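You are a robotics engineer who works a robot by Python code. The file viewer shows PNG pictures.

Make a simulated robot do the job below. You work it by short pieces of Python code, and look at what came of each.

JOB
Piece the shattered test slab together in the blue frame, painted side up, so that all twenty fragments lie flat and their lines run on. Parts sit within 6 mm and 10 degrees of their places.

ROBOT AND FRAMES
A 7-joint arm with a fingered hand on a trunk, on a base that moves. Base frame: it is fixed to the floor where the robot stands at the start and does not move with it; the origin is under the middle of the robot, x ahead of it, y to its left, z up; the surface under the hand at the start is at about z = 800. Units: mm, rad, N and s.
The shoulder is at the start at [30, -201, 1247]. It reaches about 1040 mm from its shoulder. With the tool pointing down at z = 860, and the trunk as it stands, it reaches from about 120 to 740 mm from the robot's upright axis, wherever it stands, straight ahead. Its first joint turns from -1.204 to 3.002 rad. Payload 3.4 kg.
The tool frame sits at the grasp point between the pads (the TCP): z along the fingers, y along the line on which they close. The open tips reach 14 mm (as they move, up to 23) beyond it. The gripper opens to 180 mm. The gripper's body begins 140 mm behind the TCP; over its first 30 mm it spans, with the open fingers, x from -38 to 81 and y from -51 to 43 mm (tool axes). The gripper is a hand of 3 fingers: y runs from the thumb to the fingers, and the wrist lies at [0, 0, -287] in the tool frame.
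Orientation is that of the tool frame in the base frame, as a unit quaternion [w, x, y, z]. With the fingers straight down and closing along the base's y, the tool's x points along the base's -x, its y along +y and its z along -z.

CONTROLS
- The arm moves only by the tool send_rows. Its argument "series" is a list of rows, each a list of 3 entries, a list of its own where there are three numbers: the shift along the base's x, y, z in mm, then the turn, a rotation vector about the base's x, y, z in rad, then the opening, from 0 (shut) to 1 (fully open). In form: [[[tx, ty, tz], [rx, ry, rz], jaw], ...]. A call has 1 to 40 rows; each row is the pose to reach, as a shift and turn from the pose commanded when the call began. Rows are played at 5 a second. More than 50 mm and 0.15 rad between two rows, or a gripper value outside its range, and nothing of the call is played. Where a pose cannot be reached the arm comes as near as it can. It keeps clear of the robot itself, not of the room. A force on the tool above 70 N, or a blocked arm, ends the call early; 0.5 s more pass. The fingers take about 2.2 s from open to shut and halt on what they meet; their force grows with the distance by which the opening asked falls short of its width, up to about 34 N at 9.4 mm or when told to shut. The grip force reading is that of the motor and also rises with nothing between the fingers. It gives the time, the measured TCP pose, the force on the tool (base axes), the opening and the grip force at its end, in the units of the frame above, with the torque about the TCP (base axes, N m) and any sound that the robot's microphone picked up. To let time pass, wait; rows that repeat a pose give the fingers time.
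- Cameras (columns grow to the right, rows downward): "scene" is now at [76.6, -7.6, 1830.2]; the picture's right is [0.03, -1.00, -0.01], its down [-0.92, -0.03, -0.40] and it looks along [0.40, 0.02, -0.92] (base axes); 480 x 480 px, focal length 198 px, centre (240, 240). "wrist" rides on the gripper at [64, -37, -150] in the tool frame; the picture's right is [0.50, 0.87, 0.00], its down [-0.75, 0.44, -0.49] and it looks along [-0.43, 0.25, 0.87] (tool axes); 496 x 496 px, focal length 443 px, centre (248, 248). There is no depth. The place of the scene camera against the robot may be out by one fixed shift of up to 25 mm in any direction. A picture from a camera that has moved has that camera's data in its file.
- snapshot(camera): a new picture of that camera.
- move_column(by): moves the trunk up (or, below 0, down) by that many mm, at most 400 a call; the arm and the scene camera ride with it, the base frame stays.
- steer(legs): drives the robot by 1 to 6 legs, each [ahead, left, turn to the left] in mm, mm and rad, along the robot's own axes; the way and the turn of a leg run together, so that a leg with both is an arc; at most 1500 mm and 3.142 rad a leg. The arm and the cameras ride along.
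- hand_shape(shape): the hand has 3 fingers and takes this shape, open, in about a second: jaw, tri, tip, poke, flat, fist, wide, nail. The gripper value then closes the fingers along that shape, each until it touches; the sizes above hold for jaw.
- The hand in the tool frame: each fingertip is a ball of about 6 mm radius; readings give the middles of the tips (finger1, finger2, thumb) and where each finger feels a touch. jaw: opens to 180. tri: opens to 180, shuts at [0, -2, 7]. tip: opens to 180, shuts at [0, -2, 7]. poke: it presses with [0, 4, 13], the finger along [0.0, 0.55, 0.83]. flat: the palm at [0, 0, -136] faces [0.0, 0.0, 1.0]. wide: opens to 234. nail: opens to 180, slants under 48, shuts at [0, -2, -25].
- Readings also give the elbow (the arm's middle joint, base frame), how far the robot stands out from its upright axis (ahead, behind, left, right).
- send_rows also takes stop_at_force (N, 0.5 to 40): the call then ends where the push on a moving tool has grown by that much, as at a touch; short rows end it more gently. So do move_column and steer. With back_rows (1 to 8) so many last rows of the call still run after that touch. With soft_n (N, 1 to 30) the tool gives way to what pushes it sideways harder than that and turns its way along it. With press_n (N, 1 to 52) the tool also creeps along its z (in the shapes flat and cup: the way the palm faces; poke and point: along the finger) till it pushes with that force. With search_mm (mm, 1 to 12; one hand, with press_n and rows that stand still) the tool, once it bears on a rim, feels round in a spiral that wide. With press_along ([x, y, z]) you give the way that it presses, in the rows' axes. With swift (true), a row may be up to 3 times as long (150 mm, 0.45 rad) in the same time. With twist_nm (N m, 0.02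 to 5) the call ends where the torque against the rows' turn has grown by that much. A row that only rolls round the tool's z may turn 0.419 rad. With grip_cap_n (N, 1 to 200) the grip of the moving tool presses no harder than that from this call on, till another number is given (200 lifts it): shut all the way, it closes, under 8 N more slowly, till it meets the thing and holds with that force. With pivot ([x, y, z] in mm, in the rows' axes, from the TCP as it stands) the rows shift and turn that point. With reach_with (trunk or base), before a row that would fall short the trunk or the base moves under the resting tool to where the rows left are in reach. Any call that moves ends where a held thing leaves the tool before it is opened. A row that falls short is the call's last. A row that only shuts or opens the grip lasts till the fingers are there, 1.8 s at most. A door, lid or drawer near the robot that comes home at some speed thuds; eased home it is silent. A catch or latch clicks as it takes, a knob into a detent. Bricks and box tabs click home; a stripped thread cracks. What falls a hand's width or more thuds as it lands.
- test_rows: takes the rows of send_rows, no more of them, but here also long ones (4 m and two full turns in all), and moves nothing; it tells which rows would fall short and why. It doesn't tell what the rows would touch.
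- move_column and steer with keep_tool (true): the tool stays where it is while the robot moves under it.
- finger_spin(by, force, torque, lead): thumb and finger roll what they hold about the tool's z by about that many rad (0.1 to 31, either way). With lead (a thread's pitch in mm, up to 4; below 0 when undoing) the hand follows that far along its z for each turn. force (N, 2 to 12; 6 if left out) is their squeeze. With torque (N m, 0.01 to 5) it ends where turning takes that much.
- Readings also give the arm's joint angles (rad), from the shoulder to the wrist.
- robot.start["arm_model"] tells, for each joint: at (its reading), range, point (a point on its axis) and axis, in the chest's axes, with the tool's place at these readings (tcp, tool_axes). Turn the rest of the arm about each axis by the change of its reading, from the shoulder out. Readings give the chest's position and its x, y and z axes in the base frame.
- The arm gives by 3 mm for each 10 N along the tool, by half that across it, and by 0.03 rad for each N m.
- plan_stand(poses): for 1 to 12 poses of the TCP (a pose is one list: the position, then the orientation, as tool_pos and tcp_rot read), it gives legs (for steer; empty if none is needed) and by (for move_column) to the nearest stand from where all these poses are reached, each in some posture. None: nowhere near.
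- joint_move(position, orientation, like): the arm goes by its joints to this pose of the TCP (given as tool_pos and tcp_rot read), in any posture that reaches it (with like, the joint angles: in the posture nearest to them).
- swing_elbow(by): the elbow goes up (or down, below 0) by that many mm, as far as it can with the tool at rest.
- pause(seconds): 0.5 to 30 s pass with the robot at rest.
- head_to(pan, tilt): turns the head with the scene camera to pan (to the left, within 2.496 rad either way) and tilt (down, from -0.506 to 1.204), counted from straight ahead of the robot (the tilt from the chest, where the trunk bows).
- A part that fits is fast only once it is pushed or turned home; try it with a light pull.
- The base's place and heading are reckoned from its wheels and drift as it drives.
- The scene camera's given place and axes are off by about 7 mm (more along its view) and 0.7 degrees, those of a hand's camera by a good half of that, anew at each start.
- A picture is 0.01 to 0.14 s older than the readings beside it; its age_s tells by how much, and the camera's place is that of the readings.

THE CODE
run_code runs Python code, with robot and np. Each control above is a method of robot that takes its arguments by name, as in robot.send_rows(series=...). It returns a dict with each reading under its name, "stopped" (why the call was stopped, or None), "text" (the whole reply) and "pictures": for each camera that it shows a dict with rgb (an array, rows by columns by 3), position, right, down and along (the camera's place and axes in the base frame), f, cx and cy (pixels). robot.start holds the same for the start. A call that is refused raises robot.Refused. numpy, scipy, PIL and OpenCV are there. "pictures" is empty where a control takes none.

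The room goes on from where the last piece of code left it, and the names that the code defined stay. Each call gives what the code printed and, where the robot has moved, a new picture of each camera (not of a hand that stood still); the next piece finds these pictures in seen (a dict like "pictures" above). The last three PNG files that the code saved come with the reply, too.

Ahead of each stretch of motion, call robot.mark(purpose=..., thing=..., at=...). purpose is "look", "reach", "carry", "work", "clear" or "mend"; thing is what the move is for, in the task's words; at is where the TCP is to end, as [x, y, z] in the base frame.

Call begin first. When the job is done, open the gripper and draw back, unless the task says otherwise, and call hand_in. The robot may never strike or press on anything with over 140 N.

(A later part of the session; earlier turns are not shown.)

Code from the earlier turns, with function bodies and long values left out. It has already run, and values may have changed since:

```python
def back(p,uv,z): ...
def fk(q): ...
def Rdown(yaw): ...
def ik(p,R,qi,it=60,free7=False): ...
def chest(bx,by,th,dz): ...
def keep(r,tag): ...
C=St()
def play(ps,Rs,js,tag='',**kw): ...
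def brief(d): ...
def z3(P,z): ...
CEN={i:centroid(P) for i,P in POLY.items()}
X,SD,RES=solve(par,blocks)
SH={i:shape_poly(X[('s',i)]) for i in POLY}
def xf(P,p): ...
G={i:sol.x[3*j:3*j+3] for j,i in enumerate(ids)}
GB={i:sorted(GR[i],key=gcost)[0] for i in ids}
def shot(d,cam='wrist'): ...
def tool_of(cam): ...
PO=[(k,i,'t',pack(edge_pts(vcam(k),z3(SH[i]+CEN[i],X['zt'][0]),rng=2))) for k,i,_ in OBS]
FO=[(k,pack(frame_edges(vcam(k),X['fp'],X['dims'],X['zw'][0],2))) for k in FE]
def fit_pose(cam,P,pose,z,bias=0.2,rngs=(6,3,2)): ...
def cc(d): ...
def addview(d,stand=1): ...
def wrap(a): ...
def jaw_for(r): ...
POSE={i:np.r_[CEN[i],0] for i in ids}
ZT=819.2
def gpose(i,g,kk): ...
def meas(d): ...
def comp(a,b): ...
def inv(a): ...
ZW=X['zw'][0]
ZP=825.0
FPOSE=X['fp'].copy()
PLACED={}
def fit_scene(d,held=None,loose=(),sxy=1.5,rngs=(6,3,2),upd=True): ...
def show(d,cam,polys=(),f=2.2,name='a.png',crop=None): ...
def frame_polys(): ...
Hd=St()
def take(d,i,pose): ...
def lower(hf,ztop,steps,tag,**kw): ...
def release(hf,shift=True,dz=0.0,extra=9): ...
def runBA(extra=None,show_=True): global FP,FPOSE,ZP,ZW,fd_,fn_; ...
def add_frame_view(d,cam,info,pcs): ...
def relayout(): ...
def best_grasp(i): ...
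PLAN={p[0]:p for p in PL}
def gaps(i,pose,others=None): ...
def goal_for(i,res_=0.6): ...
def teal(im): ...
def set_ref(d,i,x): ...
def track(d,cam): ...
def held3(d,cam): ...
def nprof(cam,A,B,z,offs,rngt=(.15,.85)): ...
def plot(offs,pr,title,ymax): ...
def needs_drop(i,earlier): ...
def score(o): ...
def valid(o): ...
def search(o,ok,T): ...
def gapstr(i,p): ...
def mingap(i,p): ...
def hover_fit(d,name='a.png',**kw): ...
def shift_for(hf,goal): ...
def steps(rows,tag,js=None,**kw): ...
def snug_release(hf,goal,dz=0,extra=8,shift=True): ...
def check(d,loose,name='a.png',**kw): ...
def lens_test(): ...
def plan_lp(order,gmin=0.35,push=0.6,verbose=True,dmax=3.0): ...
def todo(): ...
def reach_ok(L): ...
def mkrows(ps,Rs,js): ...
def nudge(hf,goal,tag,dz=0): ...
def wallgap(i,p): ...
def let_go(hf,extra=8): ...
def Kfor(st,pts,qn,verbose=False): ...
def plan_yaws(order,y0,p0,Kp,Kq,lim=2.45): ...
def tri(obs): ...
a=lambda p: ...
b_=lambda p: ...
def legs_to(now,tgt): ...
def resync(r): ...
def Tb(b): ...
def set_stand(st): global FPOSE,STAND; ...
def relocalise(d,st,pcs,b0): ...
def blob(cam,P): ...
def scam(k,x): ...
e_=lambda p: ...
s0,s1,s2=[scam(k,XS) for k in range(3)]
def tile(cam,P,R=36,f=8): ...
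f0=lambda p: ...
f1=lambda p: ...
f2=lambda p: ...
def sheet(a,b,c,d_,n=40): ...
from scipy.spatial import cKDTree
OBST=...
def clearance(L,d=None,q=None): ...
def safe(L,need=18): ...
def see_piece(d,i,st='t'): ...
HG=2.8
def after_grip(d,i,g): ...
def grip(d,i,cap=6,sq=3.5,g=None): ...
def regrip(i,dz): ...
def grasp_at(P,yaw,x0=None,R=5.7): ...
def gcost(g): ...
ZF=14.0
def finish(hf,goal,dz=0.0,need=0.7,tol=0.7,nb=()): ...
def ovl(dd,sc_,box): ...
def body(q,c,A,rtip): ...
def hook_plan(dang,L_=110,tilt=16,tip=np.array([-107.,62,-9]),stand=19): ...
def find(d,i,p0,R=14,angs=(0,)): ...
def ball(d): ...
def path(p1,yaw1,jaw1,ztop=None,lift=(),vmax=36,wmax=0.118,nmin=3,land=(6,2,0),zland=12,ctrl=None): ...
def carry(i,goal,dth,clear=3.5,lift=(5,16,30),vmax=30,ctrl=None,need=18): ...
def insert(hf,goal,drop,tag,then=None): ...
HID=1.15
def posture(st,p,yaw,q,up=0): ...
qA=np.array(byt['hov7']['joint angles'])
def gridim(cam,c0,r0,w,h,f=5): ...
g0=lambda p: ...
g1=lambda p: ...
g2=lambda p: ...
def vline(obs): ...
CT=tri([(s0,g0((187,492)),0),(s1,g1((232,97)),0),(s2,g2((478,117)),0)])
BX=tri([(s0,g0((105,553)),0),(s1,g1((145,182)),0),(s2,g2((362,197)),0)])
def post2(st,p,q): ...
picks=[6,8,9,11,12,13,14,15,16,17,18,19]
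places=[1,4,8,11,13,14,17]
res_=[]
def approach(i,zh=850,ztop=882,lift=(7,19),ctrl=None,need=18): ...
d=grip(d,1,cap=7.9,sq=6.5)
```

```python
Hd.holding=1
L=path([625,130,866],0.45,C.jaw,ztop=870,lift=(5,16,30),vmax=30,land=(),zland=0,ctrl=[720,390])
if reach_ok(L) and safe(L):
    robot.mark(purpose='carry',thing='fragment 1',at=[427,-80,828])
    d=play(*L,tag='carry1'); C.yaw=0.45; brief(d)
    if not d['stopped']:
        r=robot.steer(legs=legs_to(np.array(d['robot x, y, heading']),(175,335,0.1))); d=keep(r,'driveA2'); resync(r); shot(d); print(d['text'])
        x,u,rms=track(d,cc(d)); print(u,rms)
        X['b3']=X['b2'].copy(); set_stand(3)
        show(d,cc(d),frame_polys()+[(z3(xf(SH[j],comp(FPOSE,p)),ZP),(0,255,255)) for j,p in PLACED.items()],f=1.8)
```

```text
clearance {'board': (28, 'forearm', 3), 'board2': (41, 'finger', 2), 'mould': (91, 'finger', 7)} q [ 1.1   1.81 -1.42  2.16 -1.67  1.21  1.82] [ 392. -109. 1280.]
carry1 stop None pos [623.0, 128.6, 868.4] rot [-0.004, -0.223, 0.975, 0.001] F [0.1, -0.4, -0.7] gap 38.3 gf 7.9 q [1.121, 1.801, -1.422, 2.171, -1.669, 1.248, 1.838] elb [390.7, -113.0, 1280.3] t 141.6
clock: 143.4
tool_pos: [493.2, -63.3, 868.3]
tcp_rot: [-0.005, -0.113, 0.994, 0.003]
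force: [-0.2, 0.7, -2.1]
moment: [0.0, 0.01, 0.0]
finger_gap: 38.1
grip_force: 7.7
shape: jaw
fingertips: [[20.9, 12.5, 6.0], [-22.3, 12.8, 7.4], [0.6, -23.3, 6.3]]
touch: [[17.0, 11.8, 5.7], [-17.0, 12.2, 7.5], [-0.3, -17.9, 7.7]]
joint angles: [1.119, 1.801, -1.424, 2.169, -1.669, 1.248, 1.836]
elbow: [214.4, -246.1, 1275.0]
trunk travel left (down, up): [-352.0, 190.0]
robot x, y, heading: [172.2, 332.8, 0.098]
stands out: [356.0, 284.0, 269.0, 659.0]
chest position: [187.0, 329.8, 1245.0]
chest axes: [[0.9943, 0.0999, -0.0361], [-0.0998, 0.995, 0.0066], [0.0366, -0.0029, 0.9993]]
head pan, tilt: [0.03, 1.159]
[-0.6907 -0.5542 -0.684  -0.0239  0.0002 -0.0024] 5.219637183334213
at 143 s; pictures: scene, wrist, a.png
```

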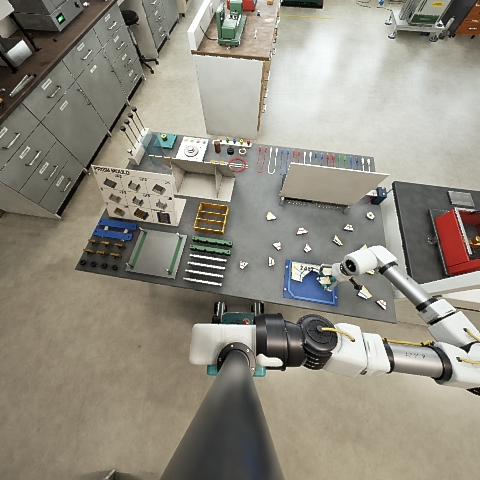

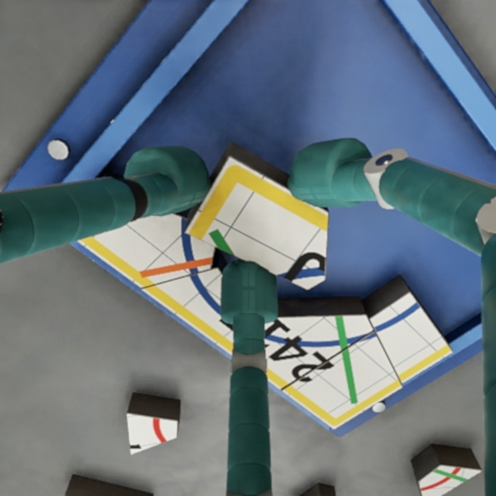

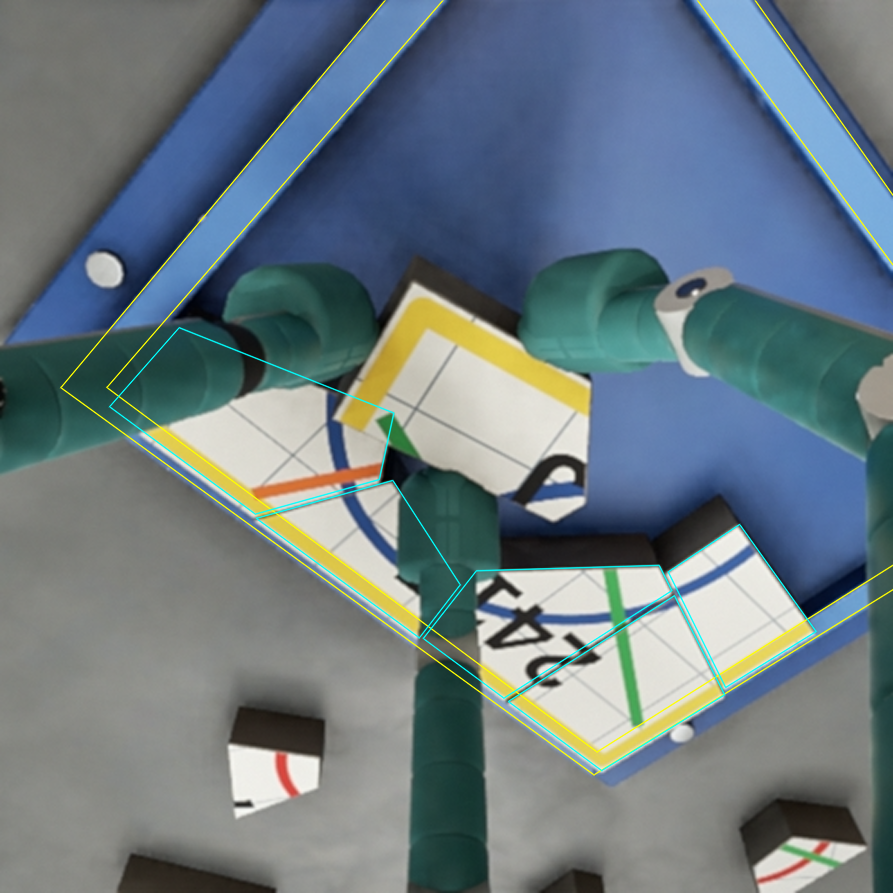

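```python
x,u,rms=track(d,cc(d)); cam,info=fit_scene(d,(1,x[:3],x[3]),sxy=3,upd=False); print(info['dv'],info['rms'])
k=addview(d,3); FO.append((k,info['pkf']))
for i in (16,18):
    p,pk,res=fit_pose(cam,SH[i],POSE[i],ZT,.3); print(i,p-POSE[i],np.abs(res).max()); PO.append((k,i,'t',pk))
runBA(); set_stand(3); print(X['b3'],SD['b3']); relayout()
tp,ym=meas(d); Hd.rel=comp(inv(np.r_[tp[:2],ym]),x[:3]); Hd.h=tp[2]-x[3]; print(Hd.h)
goal=G[1]+[1.2,1.2,0]; print(gapstr(1,goal)); FF=np.array([0,0,0.5])
tw=comp(comp(FPOSE,goal),inv(Hd.rel)); yaw=C.yaw+wrap(tw[2]-C.yaw); tgt=np.r_[tw[:2],ZW+18+4.5+Hd.h]
L=path(tgt,yaw,C.jaw,vmax=24,land=(7,2,0),zland=14)
if reach_ok(L) and safe(L):
    d=play(*L,tag='hov1'); C.yaw=yaw; shot(d); brief(d); hf=hover_fit(d)
```

```text
[-0.89   -0.4985 -0.2457  0.0012 -0.0011 -0.    ] {'F': 1.1, 20: 0.4, 5: 0.2, 7: 1.0, 3: 0.8, 2: 0.7}
16 [-0.2318  0.1942 -0.0009] 0.18797708226719007
18 [-0.3808  0.2585 -0.0003] 0.10239580930206682
c [ 1.0961  0.4701  1.9615 -0.0036 -0.0046  0.0061] +- [0.2053 0.2162 0.2092 0.0008 0.0008 0.0008]
zw [814.9598] +- [0.1471]
zp [825.2777] +- [0.1638]
fp [493.5442  -5.1032  -0.0351] +- [0.2146 0.2115 0.0009]
dims [211.8822 171.9141  24.711    9.0215] +- [0.1901 0.1681 0.1301 0.0429]
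bias [0.2942] +- [0.0281]
biasf [0.3118] +- [0.0416]
[1.2278 0.9462 0.0062] [0.6772 0.6576 0.0016]
gap, margin [1.9099 2.0582] rms 0.244
4.073898361724673
w3:2.2/1.9 w4:2.2/2.1
  clearance {} q [ 1.08  1.99 -1.58  2.23 -1.72  1.06  1.99] [ 151. -236. 1308.]
hov1 stop None pos [421.2, -87.1, 840.4] rot [-0.004, 0.015, 1.0, 0.004] F [0.2, 0.1, -1.6] gap 38.1 gf 7.4 q [1.075, 1.991, -1.569, 2.25, -1.716, 1.065, 1.997] elb [153.8, -232.1, 1307.4] t 145.2
hov1  F [0.2, 0.1, -1.6] dv [-1.216 -0.919 -0.314  0.002  0.001 -0.   ] nf 6 rms 1.9 tool-cmd [-1.25  2.28 -0.23]
  top z 837.76 (+12.5) h 3.5 tilt [ 0.017 -0.024] slip [-0.65 -0.54 -0.64 -0.02 -0.   -0.  ] rms 4.1 | off [-0.51  3.86] 0.1 | gaps w3:0.4/0.2 w4:4.8/4.7
at 145 s; pictures: scene, wrist, a.png
```

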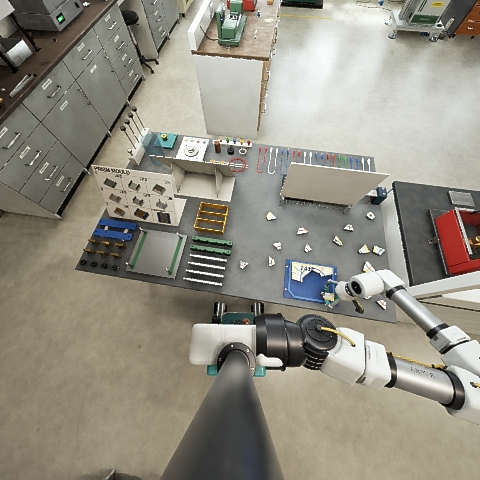

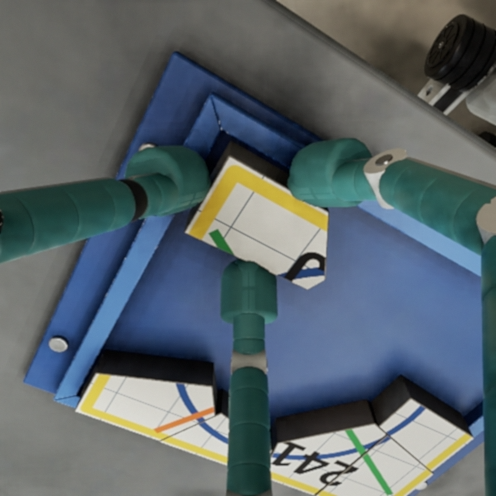

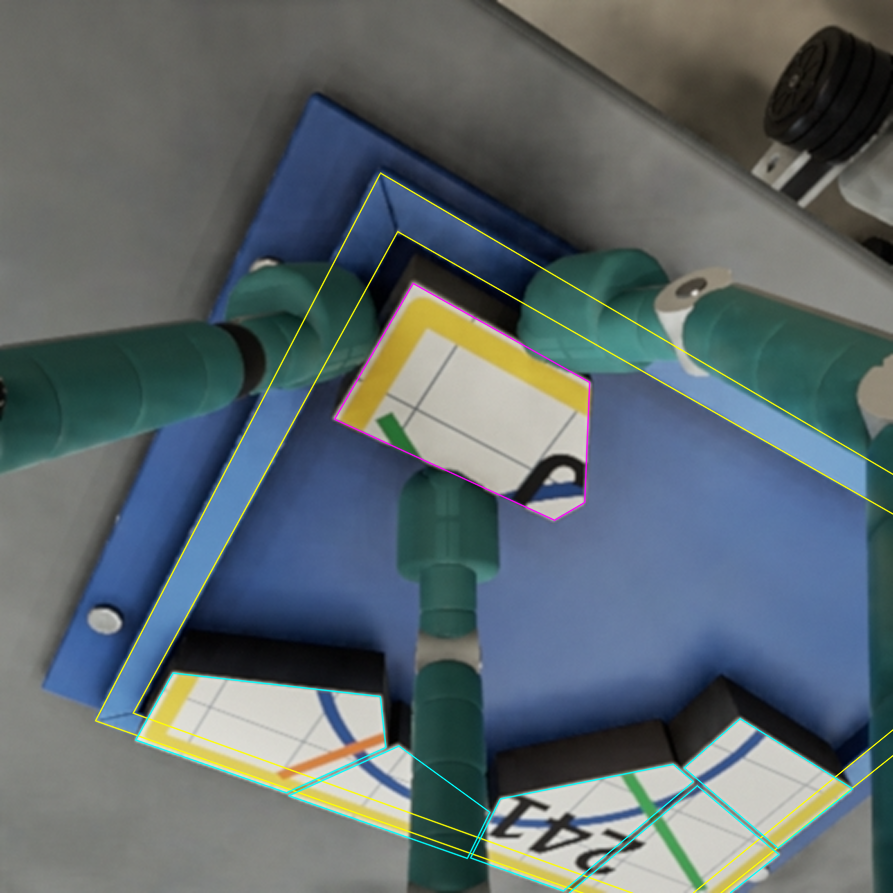

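```python
def insert(hf,goal,drop,tag,then=None,level=None,zend=None):
    dxy,dth=shift_for(hf,goal); dz=(ZP+ZF-hf['tp'][2]) if drop else max(ZP+0.6-hf['x'][3],ZW+13.9-hf['tp'][2])
    if zend is not None: dz=zend
    clear=hf['x'][3]-18-(ZP if level is None else level); big=np.linalg.norm(dxy)+30*abs(dth)
    zs=([-max(0,clear-2.6)] if big>0.5 else [])+([-max(0,clear-1.8)] if big>1.5 else [])
    z=-clear+0.3
    while z>dz+1.2: zs.append(z); z-=2.0 if z>-clear-2 else 3.5
    zs+=[dz]; rows=[(*dxy,z,dth) for z in zs]
    if then is not None:
        d2,t2=shift_for(hf,then); m=int(max(2,np.ceil(np.linalg.norm(d2-dxy)/2.5)))
        rows+=[(*(dxy+(d2-dxy)*(k+1)/m),dz,dth+(t2-dth)*(k+1)/m) for k in range(m)]
    rows.append(rows[-1]); print('  insert shift',dxy.round(2),round(dth,3),np.round(zs,1),np.round(rows[-1],2))
    return steps(rows,tag,stop_at_force=2.5 if then is None else 3.5)
d=insert(hf,G[1]+[1.6,2.2,0],False,'low1',then=G[1]+[-1.3,-1.5,0],level=ZW); hf=hover_fit(d)
```

```text
insert shift [ 2.01 -1.73] -0.002 [ -2.2  -3.   -4.5  -6.5  -8.5 -11.9] [ -1.04  -5.31 -11.89  -0.  ]
low1  F [0.0, 0.0, -1.7] dv [-0.337  0.69  -0.009  0.002 -0.     0.001] nf 4 rms 1.2 tool-cmd [-0.82  2.9  -0.27]
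  top z 825.83 (+0.5) h 3.6 tilt [ 0.018 -0.034] slip [-0.77 -0.71 -0.64 -0.03  0.    0.01] rms 4.0 | off [-0.96 -0.47] 0.8 | gaps w3:-0.2/0.1 w4:0.2/0.6
at 147 s; pictures: scene, wrist, a.png
```

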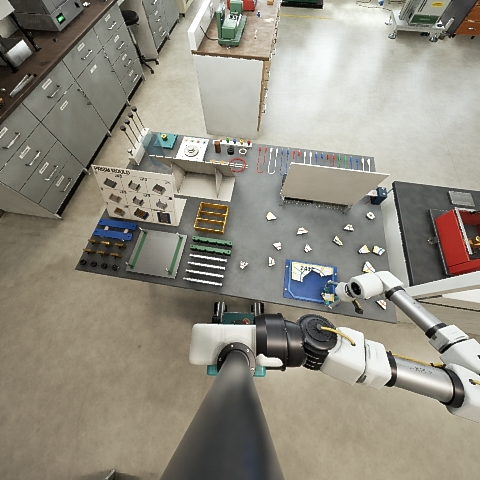

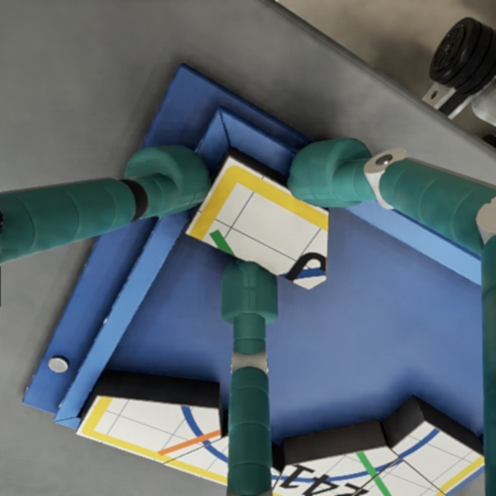

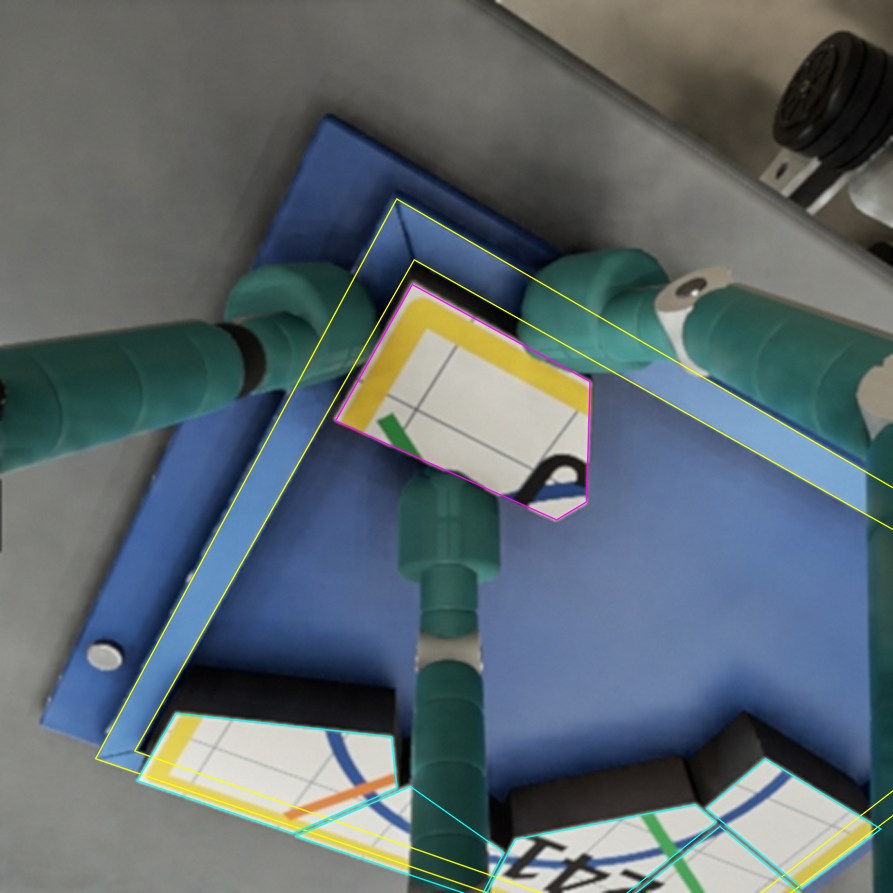

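```python
d=let_go(hf); Hd.holding=None; cam,info=check(d,[1]); add_frame_view(d,cam,info,[1]); runBA(show_=False); set_stand(3); relayout()
ORDER=[5,7,3,2,1,17,18,16,6,10,15,9,19,12,14,11,13,8,4]
def cur_stand(): b=C.last['robot x, y, heading']; return (b[0],b[1],b[2],C.last['chest position'][2]-1247.3)
def replan(lst):
    st=cur_stand(); qn=np.array(C.last['joint angles']); qn[6]=0
    Kp=Kfor(st,[np.r_[POSE[i][:2],850] for i in lst],qn); Kq=Kfor(st,[np.r_[comp(FPOSE,G[i])[:2],860] for i in lst],qn)
    pl=plan_yaws(lst,C.yaw,C.p,Kp,Kq); print(pl,np.round(Kp,1),np.round(Kq,1)); PLAN.update({p[0]:p for p in pl})
replan([17,18,16,6]); print({i:(PLACED[i]-G[i]).round(2).tolist() for i in PLACED})
```

```text
rel1 F [0.36, 0.22, -0.42] gap 47.2 dv [-0.444  0.696  0.19   0.002 -0.     0.   ] nf 4 {'F': 1.3, 20: 0.8, 5: 0.9, 7: 0.2, 3: 0.9, 2: 0.7, 1: 0.3} tool-cmd [-0.93  2.79  0.22]
   1 off [-1.01 -1.06] 0.4 gaps w3:-0.2/-0.1 w4:-0.3/-0.1 | z -0.03 tilt [-0.003 -0.003]
gap, margin [1.913  2.0695] rms 0.244
[(17, 0, 1.98, 1.17), (18, 1, 3.19, -0.87), (16, 0, 0.83, 0.54), (6, 0, 0.83, 1.76)] [2.5 2.8 2.1 2. ] [2.4 2.3 2.2 2.1]
{20: [0.08, -0.35, -0.0], 5: [0.8, 0.35, 0.0], 7: [0.71, 0.12, -0.0], 3: [0.02, 1.39, 0.01], 2: [-0.08, -2.58, -0.0], 1: [-0.96, -0.99, 0.01]}
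at 149 s; pictures: scene, wrist, a.png
```

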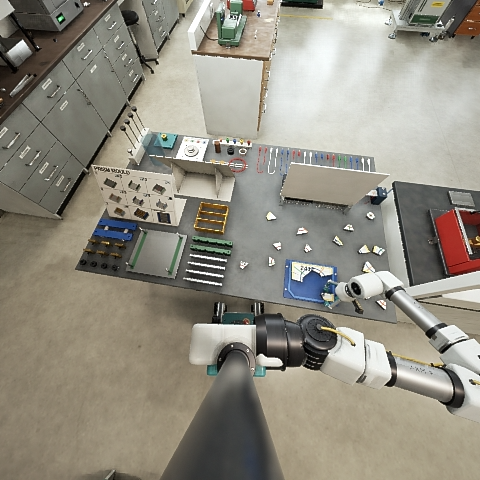

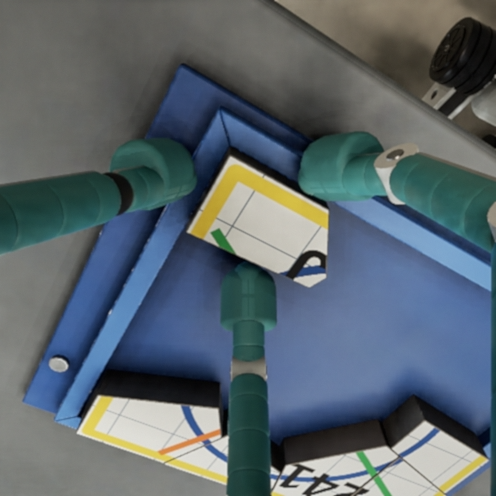

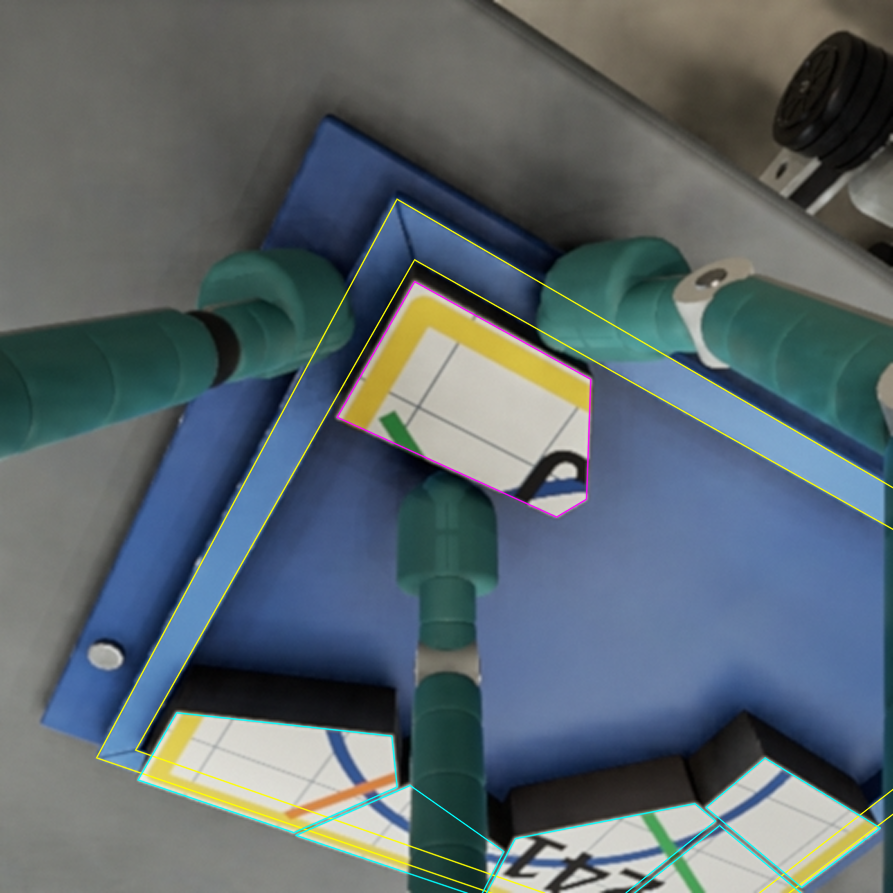

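```python
_fs=fit_scene
def fit_scene(d,held=None,loose=(),sxy=1.5,rngs=(6,3,2),upd=True):
    cam,info=_fs(d,held,loose,sxy,rngs,False); tp=tool_of(d['w'])[0]
    if upd:
        for i,p in info['PP'].items():
            if i in info['rms'] and (i in loose or np.linalg.norm(p[:2]-tp[:2])<95): PLACED[i]=comp(inv(FPOSE),p)
    return cam,info
def entry(i,want=2.3,walls=False,base=None,lim=9):
    """nearest pose to the place that keeps `want` mm to the placed neighbours"""
    base=G[i] if base is None else base
    def gp(v): return np.concatenate([g_-HID for j,g_ in gaps(i,base+np.r_[v,0]) if j in PLACED or (walls and isinstance(j,str))]+[[9]])
    best_=None
    for dx in np.arange(-lim,lim+.1,.5):
        for dy in np.arange(-lim,lim+.1,.5):
            r_=np.hypot(dx,dy)
            if r_>lim: continue
            s_=min(want,gp([dx,dy]).min())-0.06*r_
            if best_ is None or s_>best_[0]: best_=(s_,dx,dy)
    p=base+np.r_[best_[1:],0]; print('entry',i,best_[1:],gapstr(i,p)); return p
def fetch(i,ctrl=None,st='t',need=18,sq=6.5):
    d=approach(i,ctrl=ctrl,need=need); see_piece(d,i,st); d=grip(d,i,cap=7.9,sq=sq)
    if not d['ok'] and Hd.h>=4.0: d=regrip(i,2.6-Hd.h)
    assert d['ok'],'grip not ok'; return d
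FF=np.array([-0.8,1.6,0.2])
d=fetch(17); ent=entry(17); d=carry(17,ent,PLAN[17][3]); hf=hover_fit(d)
```

```text
clearance {} q [ 1.22  0.95 -1.35  1.81 -1.81  1.53  0.52] [ 485. -131. 1158.]
pre 17 None q [1.234, 0.948, -1.361, 1.824, -1.808, 1.536, 0.548] elbow [488.8, -126.9, 1162.9] meas-cmd [ 0.1  2.4 -0.1]
seen 17 0.88 [-0.258  0.821  0.   ] [0.2 0.1 0.2 0.1 0.1 0.1 0.1 0.2]
gap, margin [1.9024 2.0699] rms 0.245
  v [-0.039 -0.185 -0.394 -0.001 -0.001  0.   ] res 0.13
grip: gap 28.5 want 28.3 gf 7.3 touch [[13.4, 8.1, 6.2], [-13.0, 8.9, 6.7], [-0.1, -15.0, 6.3]] F [0.24, -0.27, 0.29] meas-cmd [ 0.5  1.1 -0.8]
  moved [-1.025 -1.152  0.016] tilt [ 0.004 -0.003] h vis 2.25 h read 2.34 res 0.3
entry 17 (np.float64(-3.0), np.float64(-4.5)) 2*:2.7/2.8 20*:2.5/2.5
  clearance {} q [ 1.12  1.63 -1.45  2.29 -1.8   1.28 -0.77] [ 274. -240. 1245.]
hov 17 None q [1.084, 1.614, -1.405, 2.311, -1.808, 1.295, -0.731] gf 8.4 gap 28.5
hov17  F [0.9, 0.2, -1.1] dv [ 0.156  0.543 -0.066  0.001 -0.    -0.   ] nf 8 rms 0.9 tool-cmd [-0.46  1.81 -0.77]
  top z 845.91 (+20.7) h 2.2 tilt [0.02  0.005] slip [ 0.23  0.11  0.1   0.01  0.02 -0.  ] rms 3.7 | off [-3.05 -4.12] -0.4 | gaps 2*:2.5/2.5 20*:2.5/2.5
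at 160 s; pictures: scene, wrist, b.png, a.png
```

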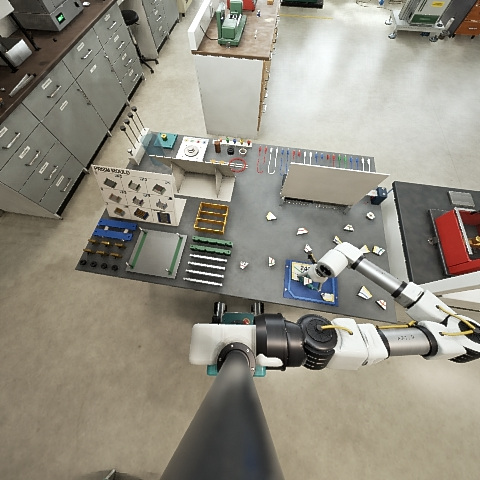

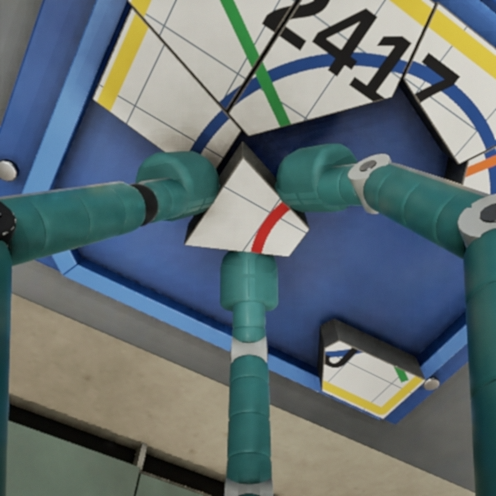

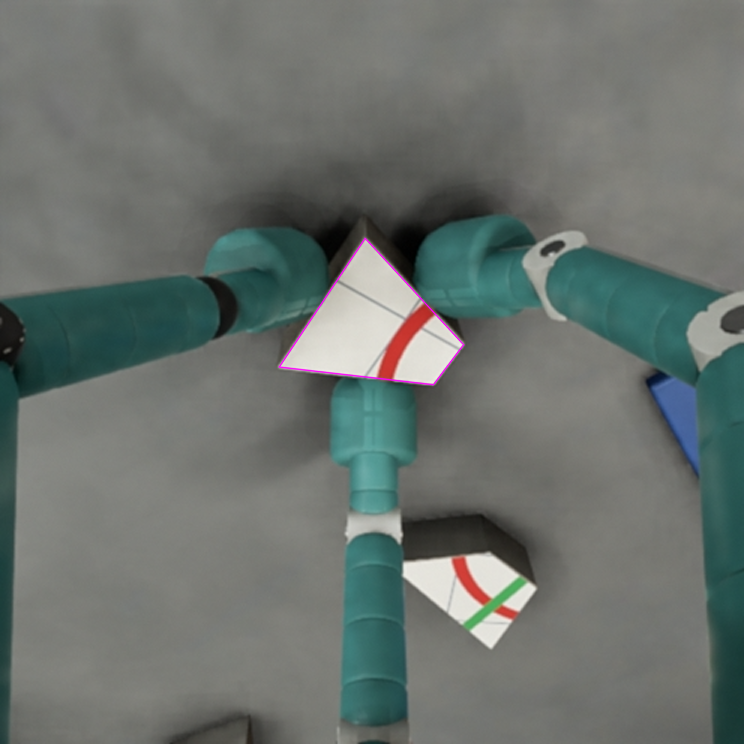

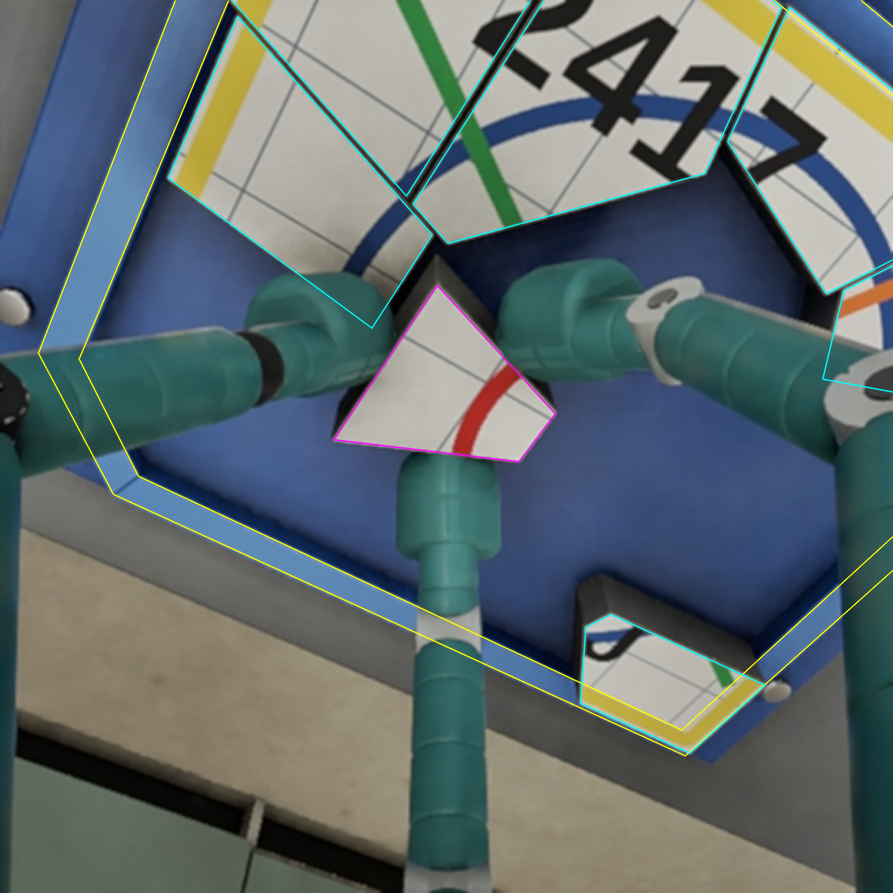

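```python
def offs(): print({i:tuple(np.r_[PLACED[i][:2]-G[i][:2],np.degrees(wrap(PLACED[i][2]-G[i][2]))].round(1).tolist()) for i in PLACED})
d=insert(hf,hf['now'],True,'low17',then=G[17]+[0.3,1.2,0]); hf=hover_fit(d,loose=[2],rngs=(10,5,3,2)); offs()
```

```text
insert shift [ 0. -0.] 0.0 [-2.4 -4.4 -6.4 -8.8] [ 3.56  5.19 -8.82  0.01]
low17  F [0.3, -0.7, 0.2] dv [-1.201  1.05   0.499  0.002  0.001  0.001] nf 8 rms 2.2 tool-cmd [-0.87  1.74 -0.68]
  top z 837.24 (+12.0) h 2.1 tilt [0.024 0.003] slip [ 0.22  0.11  0.15  0.02  0.02 -0.  ] rms 4.2 | off [-0.18  1.15] 0.1 | gaps 2*:0.5/0.5 20*:1.3/1.4
{20: (0.1, -0.1, -0.3), 5: (0.8, 0.3, -0.0), 7: (0.2, 0.1, -0.1), 3: (0.0, 1.4, 0.3), 2: (0.8, 0.9, 0.0), 1: (-0.9, -1.0, 0.4)}
at 162 s; pictures: scene, wrist, a.png
```

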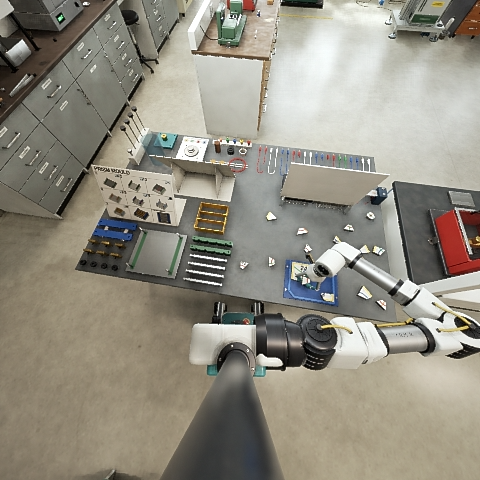

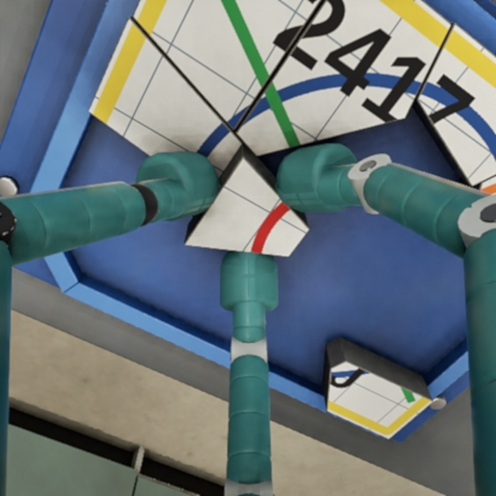

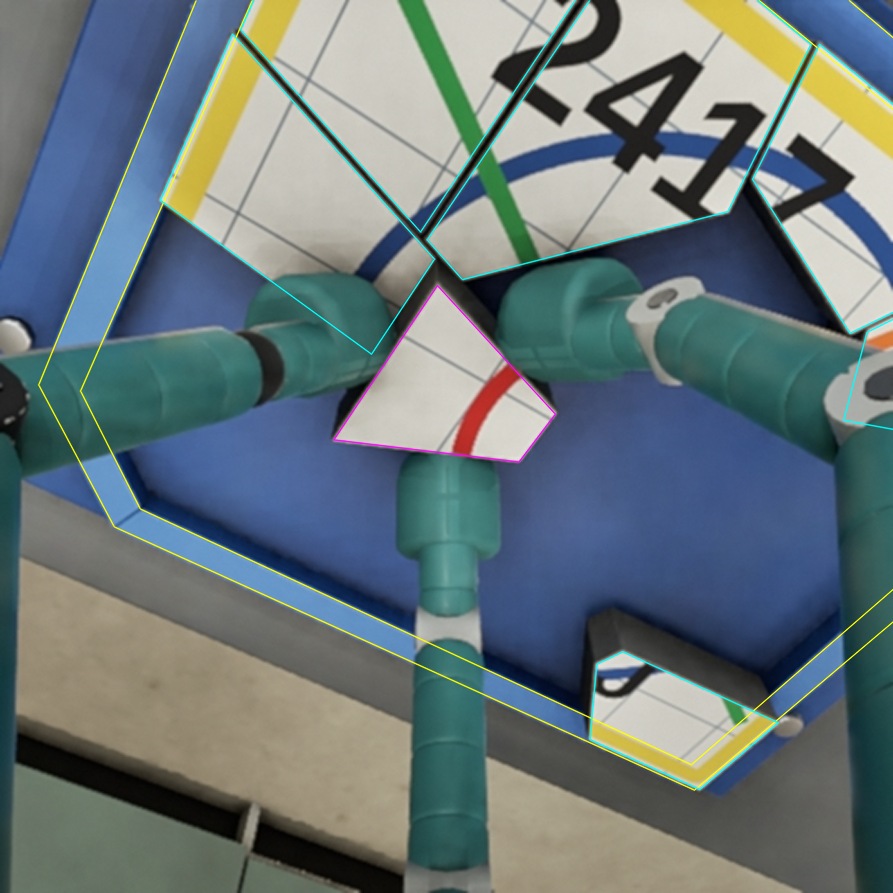

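```python
d=let_go(hf); cam,info=check(d,[17],rngs=(10,5,3,2)); offs()
```

```text
rel17 F [0.36, -0.06, -0.34] gap 36.6 dv [-1.304  1.084  0.476  0.001 -0.     0.   ] nf 8 {'F': 0.9, 20: 0.3, 5: 0.3, 7: 0.1, 3: 4.7, 2: 0.5, 1: 0.6, 17: 0.3} tool-cmd [-0.9   1.78 -0.53]
   17 off [-1.2  -0.31] -4.0 gaps 2*:3.4/1.8 20*:1.0/0.8 | z -0.41 tilt [-0.003  0.003]
{20: (0.2, -0.3, 0.1), 5: (0.6, 0.3, -0.0), 7: (0.1, 0.1, -0.1), 3: (0.0, 1.4, 0.3), 2: (0.6, 1.0, 0.0), 1: (-0.9, -1.0, 0.4), 17: (-1.2, -0.3, -4.0)}
at 163 s; pictures: scene, wrist, a.png
```

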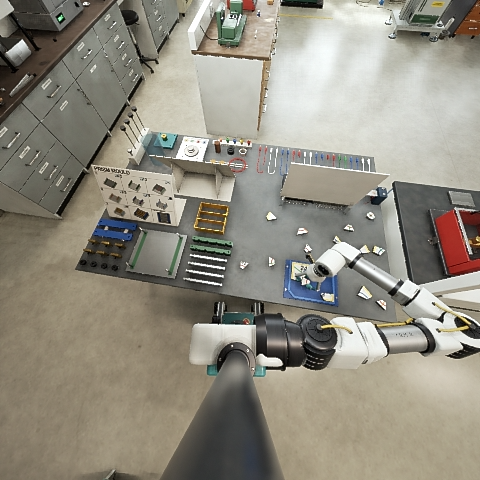

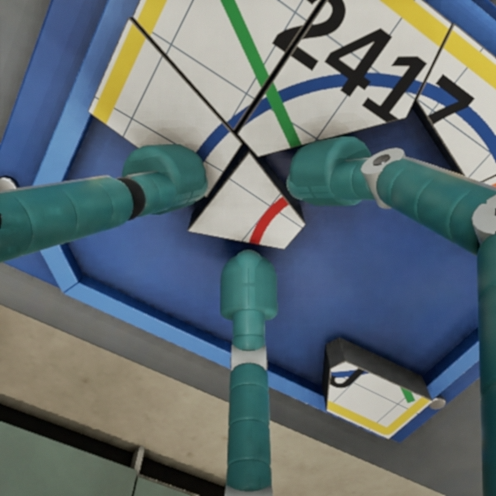

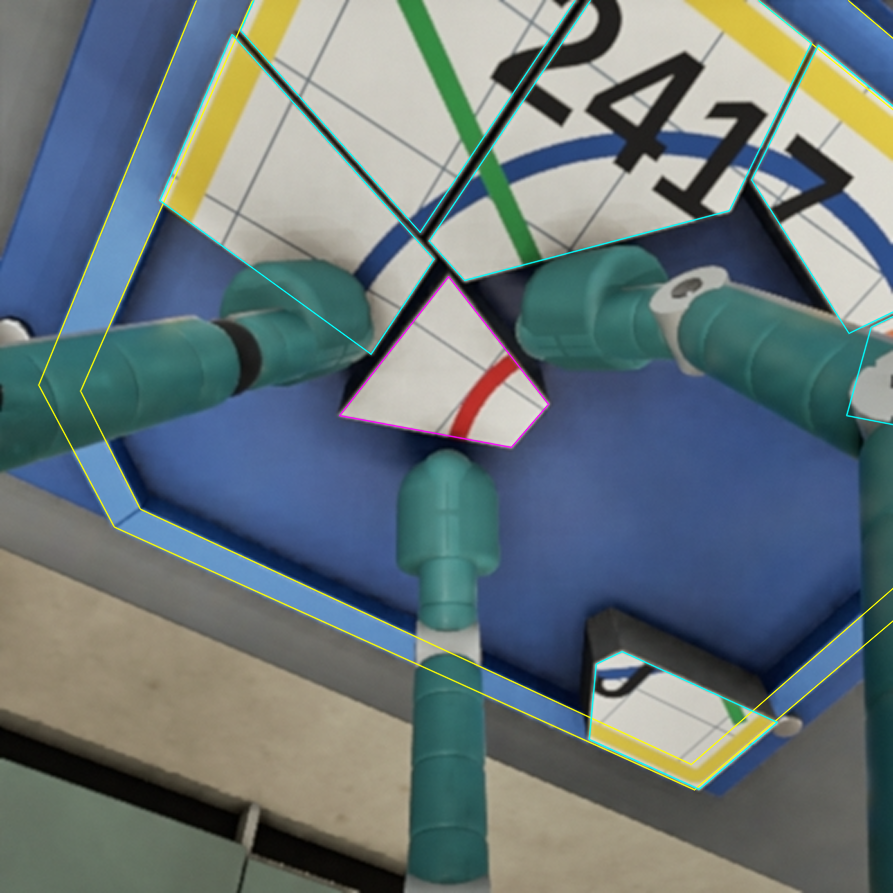

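```python
HG=3.1
def let_go(hf,extra=6.5):
    i=Hd.i; robot.mark(purpose='clear',thing='fragment %d'%i,at=[float(v) for v in hf['tp']+[0,0,20]])
    g0=C.jaw*180; g1=C.last['finger_gap']+extra; js=list(np.arange(g0+3.2,g1+1.5,3.2)/180)
    d=steps([(0,0,0,0)]*len(js),'rel%d'%i,js); PLACED[i]=hf['now'].copy(); return d
def settle(d,i,nb=(),name='a.png'):
    cam,info=_fs(d,None,[i],1.5,(6,3,2),False) if False else (None,None)
    sv=PLACED.pop(i); cam,info=fit_scene(d,(i,comp(FPOSE,sv),ZP),upd=False); best_=None
    for a in np.radians([0,-4,4,-8,8]):
        for v in ([0,0],[2,0],[-2,0],[0,2],[0,-2]):
            p,pk,res=fit_pose(cam,SH[i],comp(FPOSE,sv+np.r_[v,a]),ZP,.3,rngs=(6,3,2))
            if p is None: continue
            s_=sum(pk[2]*(np.abs(res)<.6))-3*np.abs(res).clip(0,3).sum()
            if best_ is None or s_>best_[0]+1: best_=(s_,p)
    PLACED[i]=comp(inv(FPOSE),best_[1]); print('  drop shift',(PLACED[i]-sv)[:2].round(2),round(np.degrees(wrap(PLACED[i][2]-sv[2])),1))
    out=check(d,[i]+list(nb),name=name); offs(); return out
d=fetch(18); ent=entry(18); d=carry(18,ent,PLAN[18][3]); hf=hover_fit(d)
```

```text
clearance {} q [ 1.17  0.99 -1.36  2.1  -1.85  1.55 -0.43] [ 469. -141. 1152.]
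pre 18 None q [1.206, 0.988, -1.396, 2.119, -1.85, 1.546, -0.401] elbow [478.8, -139.5, 1157.1] meas-cmd [ 0.4  0.2 -1.1]
seen 18 0.71 [-0.545 -1.08  -0.001] [-0.   0.1 -0.1 -0.   0.   0.   0.  -0.1]
gap, margin [1.9111 2.0742] rms 0.244
  v [ 0.177  0.388  0.008  0.002 -0.001 -0.   ] res 0.06
grip: gap 29.2 want 30.1 gf 7.8 touch [[14.6, 8.7, 7.6], [-14.3, 8.1, 6.6], [0.2, -15.4, 6.7]] F [0.19, -0.5, 0.17] meas-cmd [ 0.1  1.2 -0.7]
  moved [ 0.136 -0.135 -0.002] tilt [0. 0.] h vis 3.05 h read 3.57 res 0.0
entry 18 (np.float64(0.5), np.float64(-3.0)) 17*:2.5/4.5 20*:2.6/2.6
  clearance {} q [ 1.12  1.62 -1.42  2.19 -1.75  1.29 -0.05] [ 277. -241. 1241.]
hov 18 None q [1.082, 1.604, -1.372, 2.211, -1.765, 1.311, -0.012] gf 7.9 gap 29.2
hov18  F [0.0, -0.2, -0.5] dv [-0.347 -0.667  0.575 -0.001 -0.001 -0.   ] nf 6 rms 1.1 tool-cmd [-0.75  0.73 -0.52]
  top z 846.00 (+20.8) h 3.3 tilt [0.016 0.001] slip [ 0.13 -0.05 -0.25 -0.    0.01  0.01] rms 7.9 | off [ 0.31 -4.03] 0.6 | gaps 17*:2.3/4.5 20*:3.2/3.9
at 171 s; pictures: scene, wrist, b.png, a.png
```

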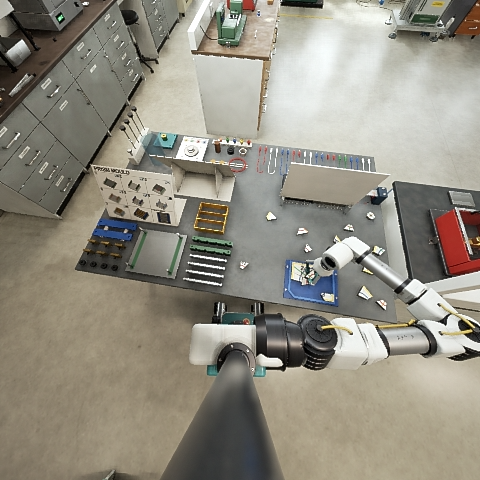

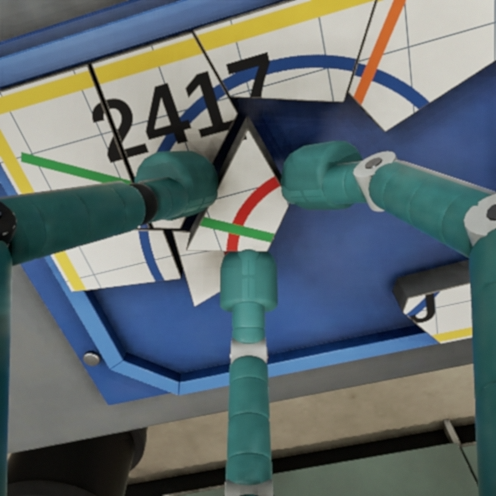

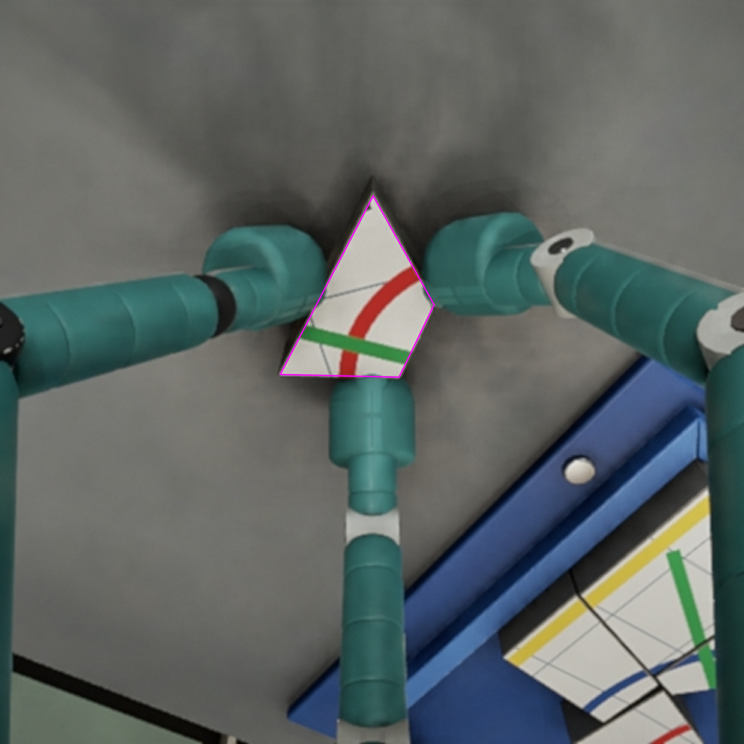

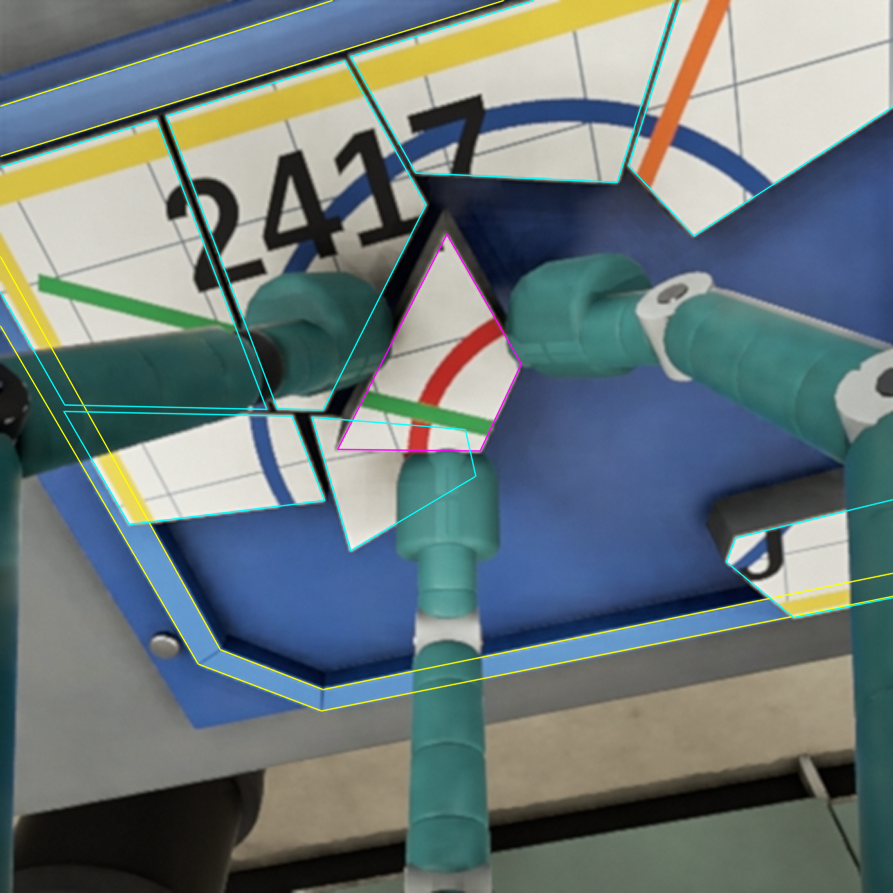

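```python
import inspect
robot.mark(purpose='carry',thing='fragment 18',at=[float(v) for v in np.r_[hf['tp'][:2],ZP+ZF]])
print(gapstr(18,G[18]), gapstr(18,G[18]+[0.3,0.6,0]))
d=insert(hf,hf['now'],True,'low18',then=G[18]+np.array([0.3,0.6,0])); hf=hover_fit(d,loose=[17],rngs=(10,5,3,2)); offs()
```

```text
17*:0.8/2.9 20*:0.8/0.8 17*:0.9/3.0 20*:0.1/0.2
  insert shift [0. 0.] 0.0 [ -2.5  -4.5  -6.5 -10.1] [  0.17   4.66 -10.08  -0.01]
low18  F [0.0, -0.2, -0.9] dv [ 0.489  0.79   0.426  0.001  0.001 -0.002] nf 6 rms 1.0 tool-cmd [-0.54  1.36 -0.65]
  top z 835.78 (+10.5) h 3.3 tilt [ 0.012 -0.002] slip [ 0.13 -0.11 -0.29 -0.01  0.01  0.  ] rms 7.3 | off [0.54 1.25] -0.3 | gaps 17*:0.8/2.8 20*:0.2/0.1
{20: (0.9, 0.1, -0.0), 5: (1.0, 0.1, -0.0), 7: (0.5, -0.1, -0.2), 3: (0.2, 1.3, -0.0), 2: (1.0, 0.9, 0.1), 1: (-1.0, -1.0, 0.4), 17: (-0.9, -0.4, -4.0)}
at 173 s; pictures: scene, wrist, a.png
```

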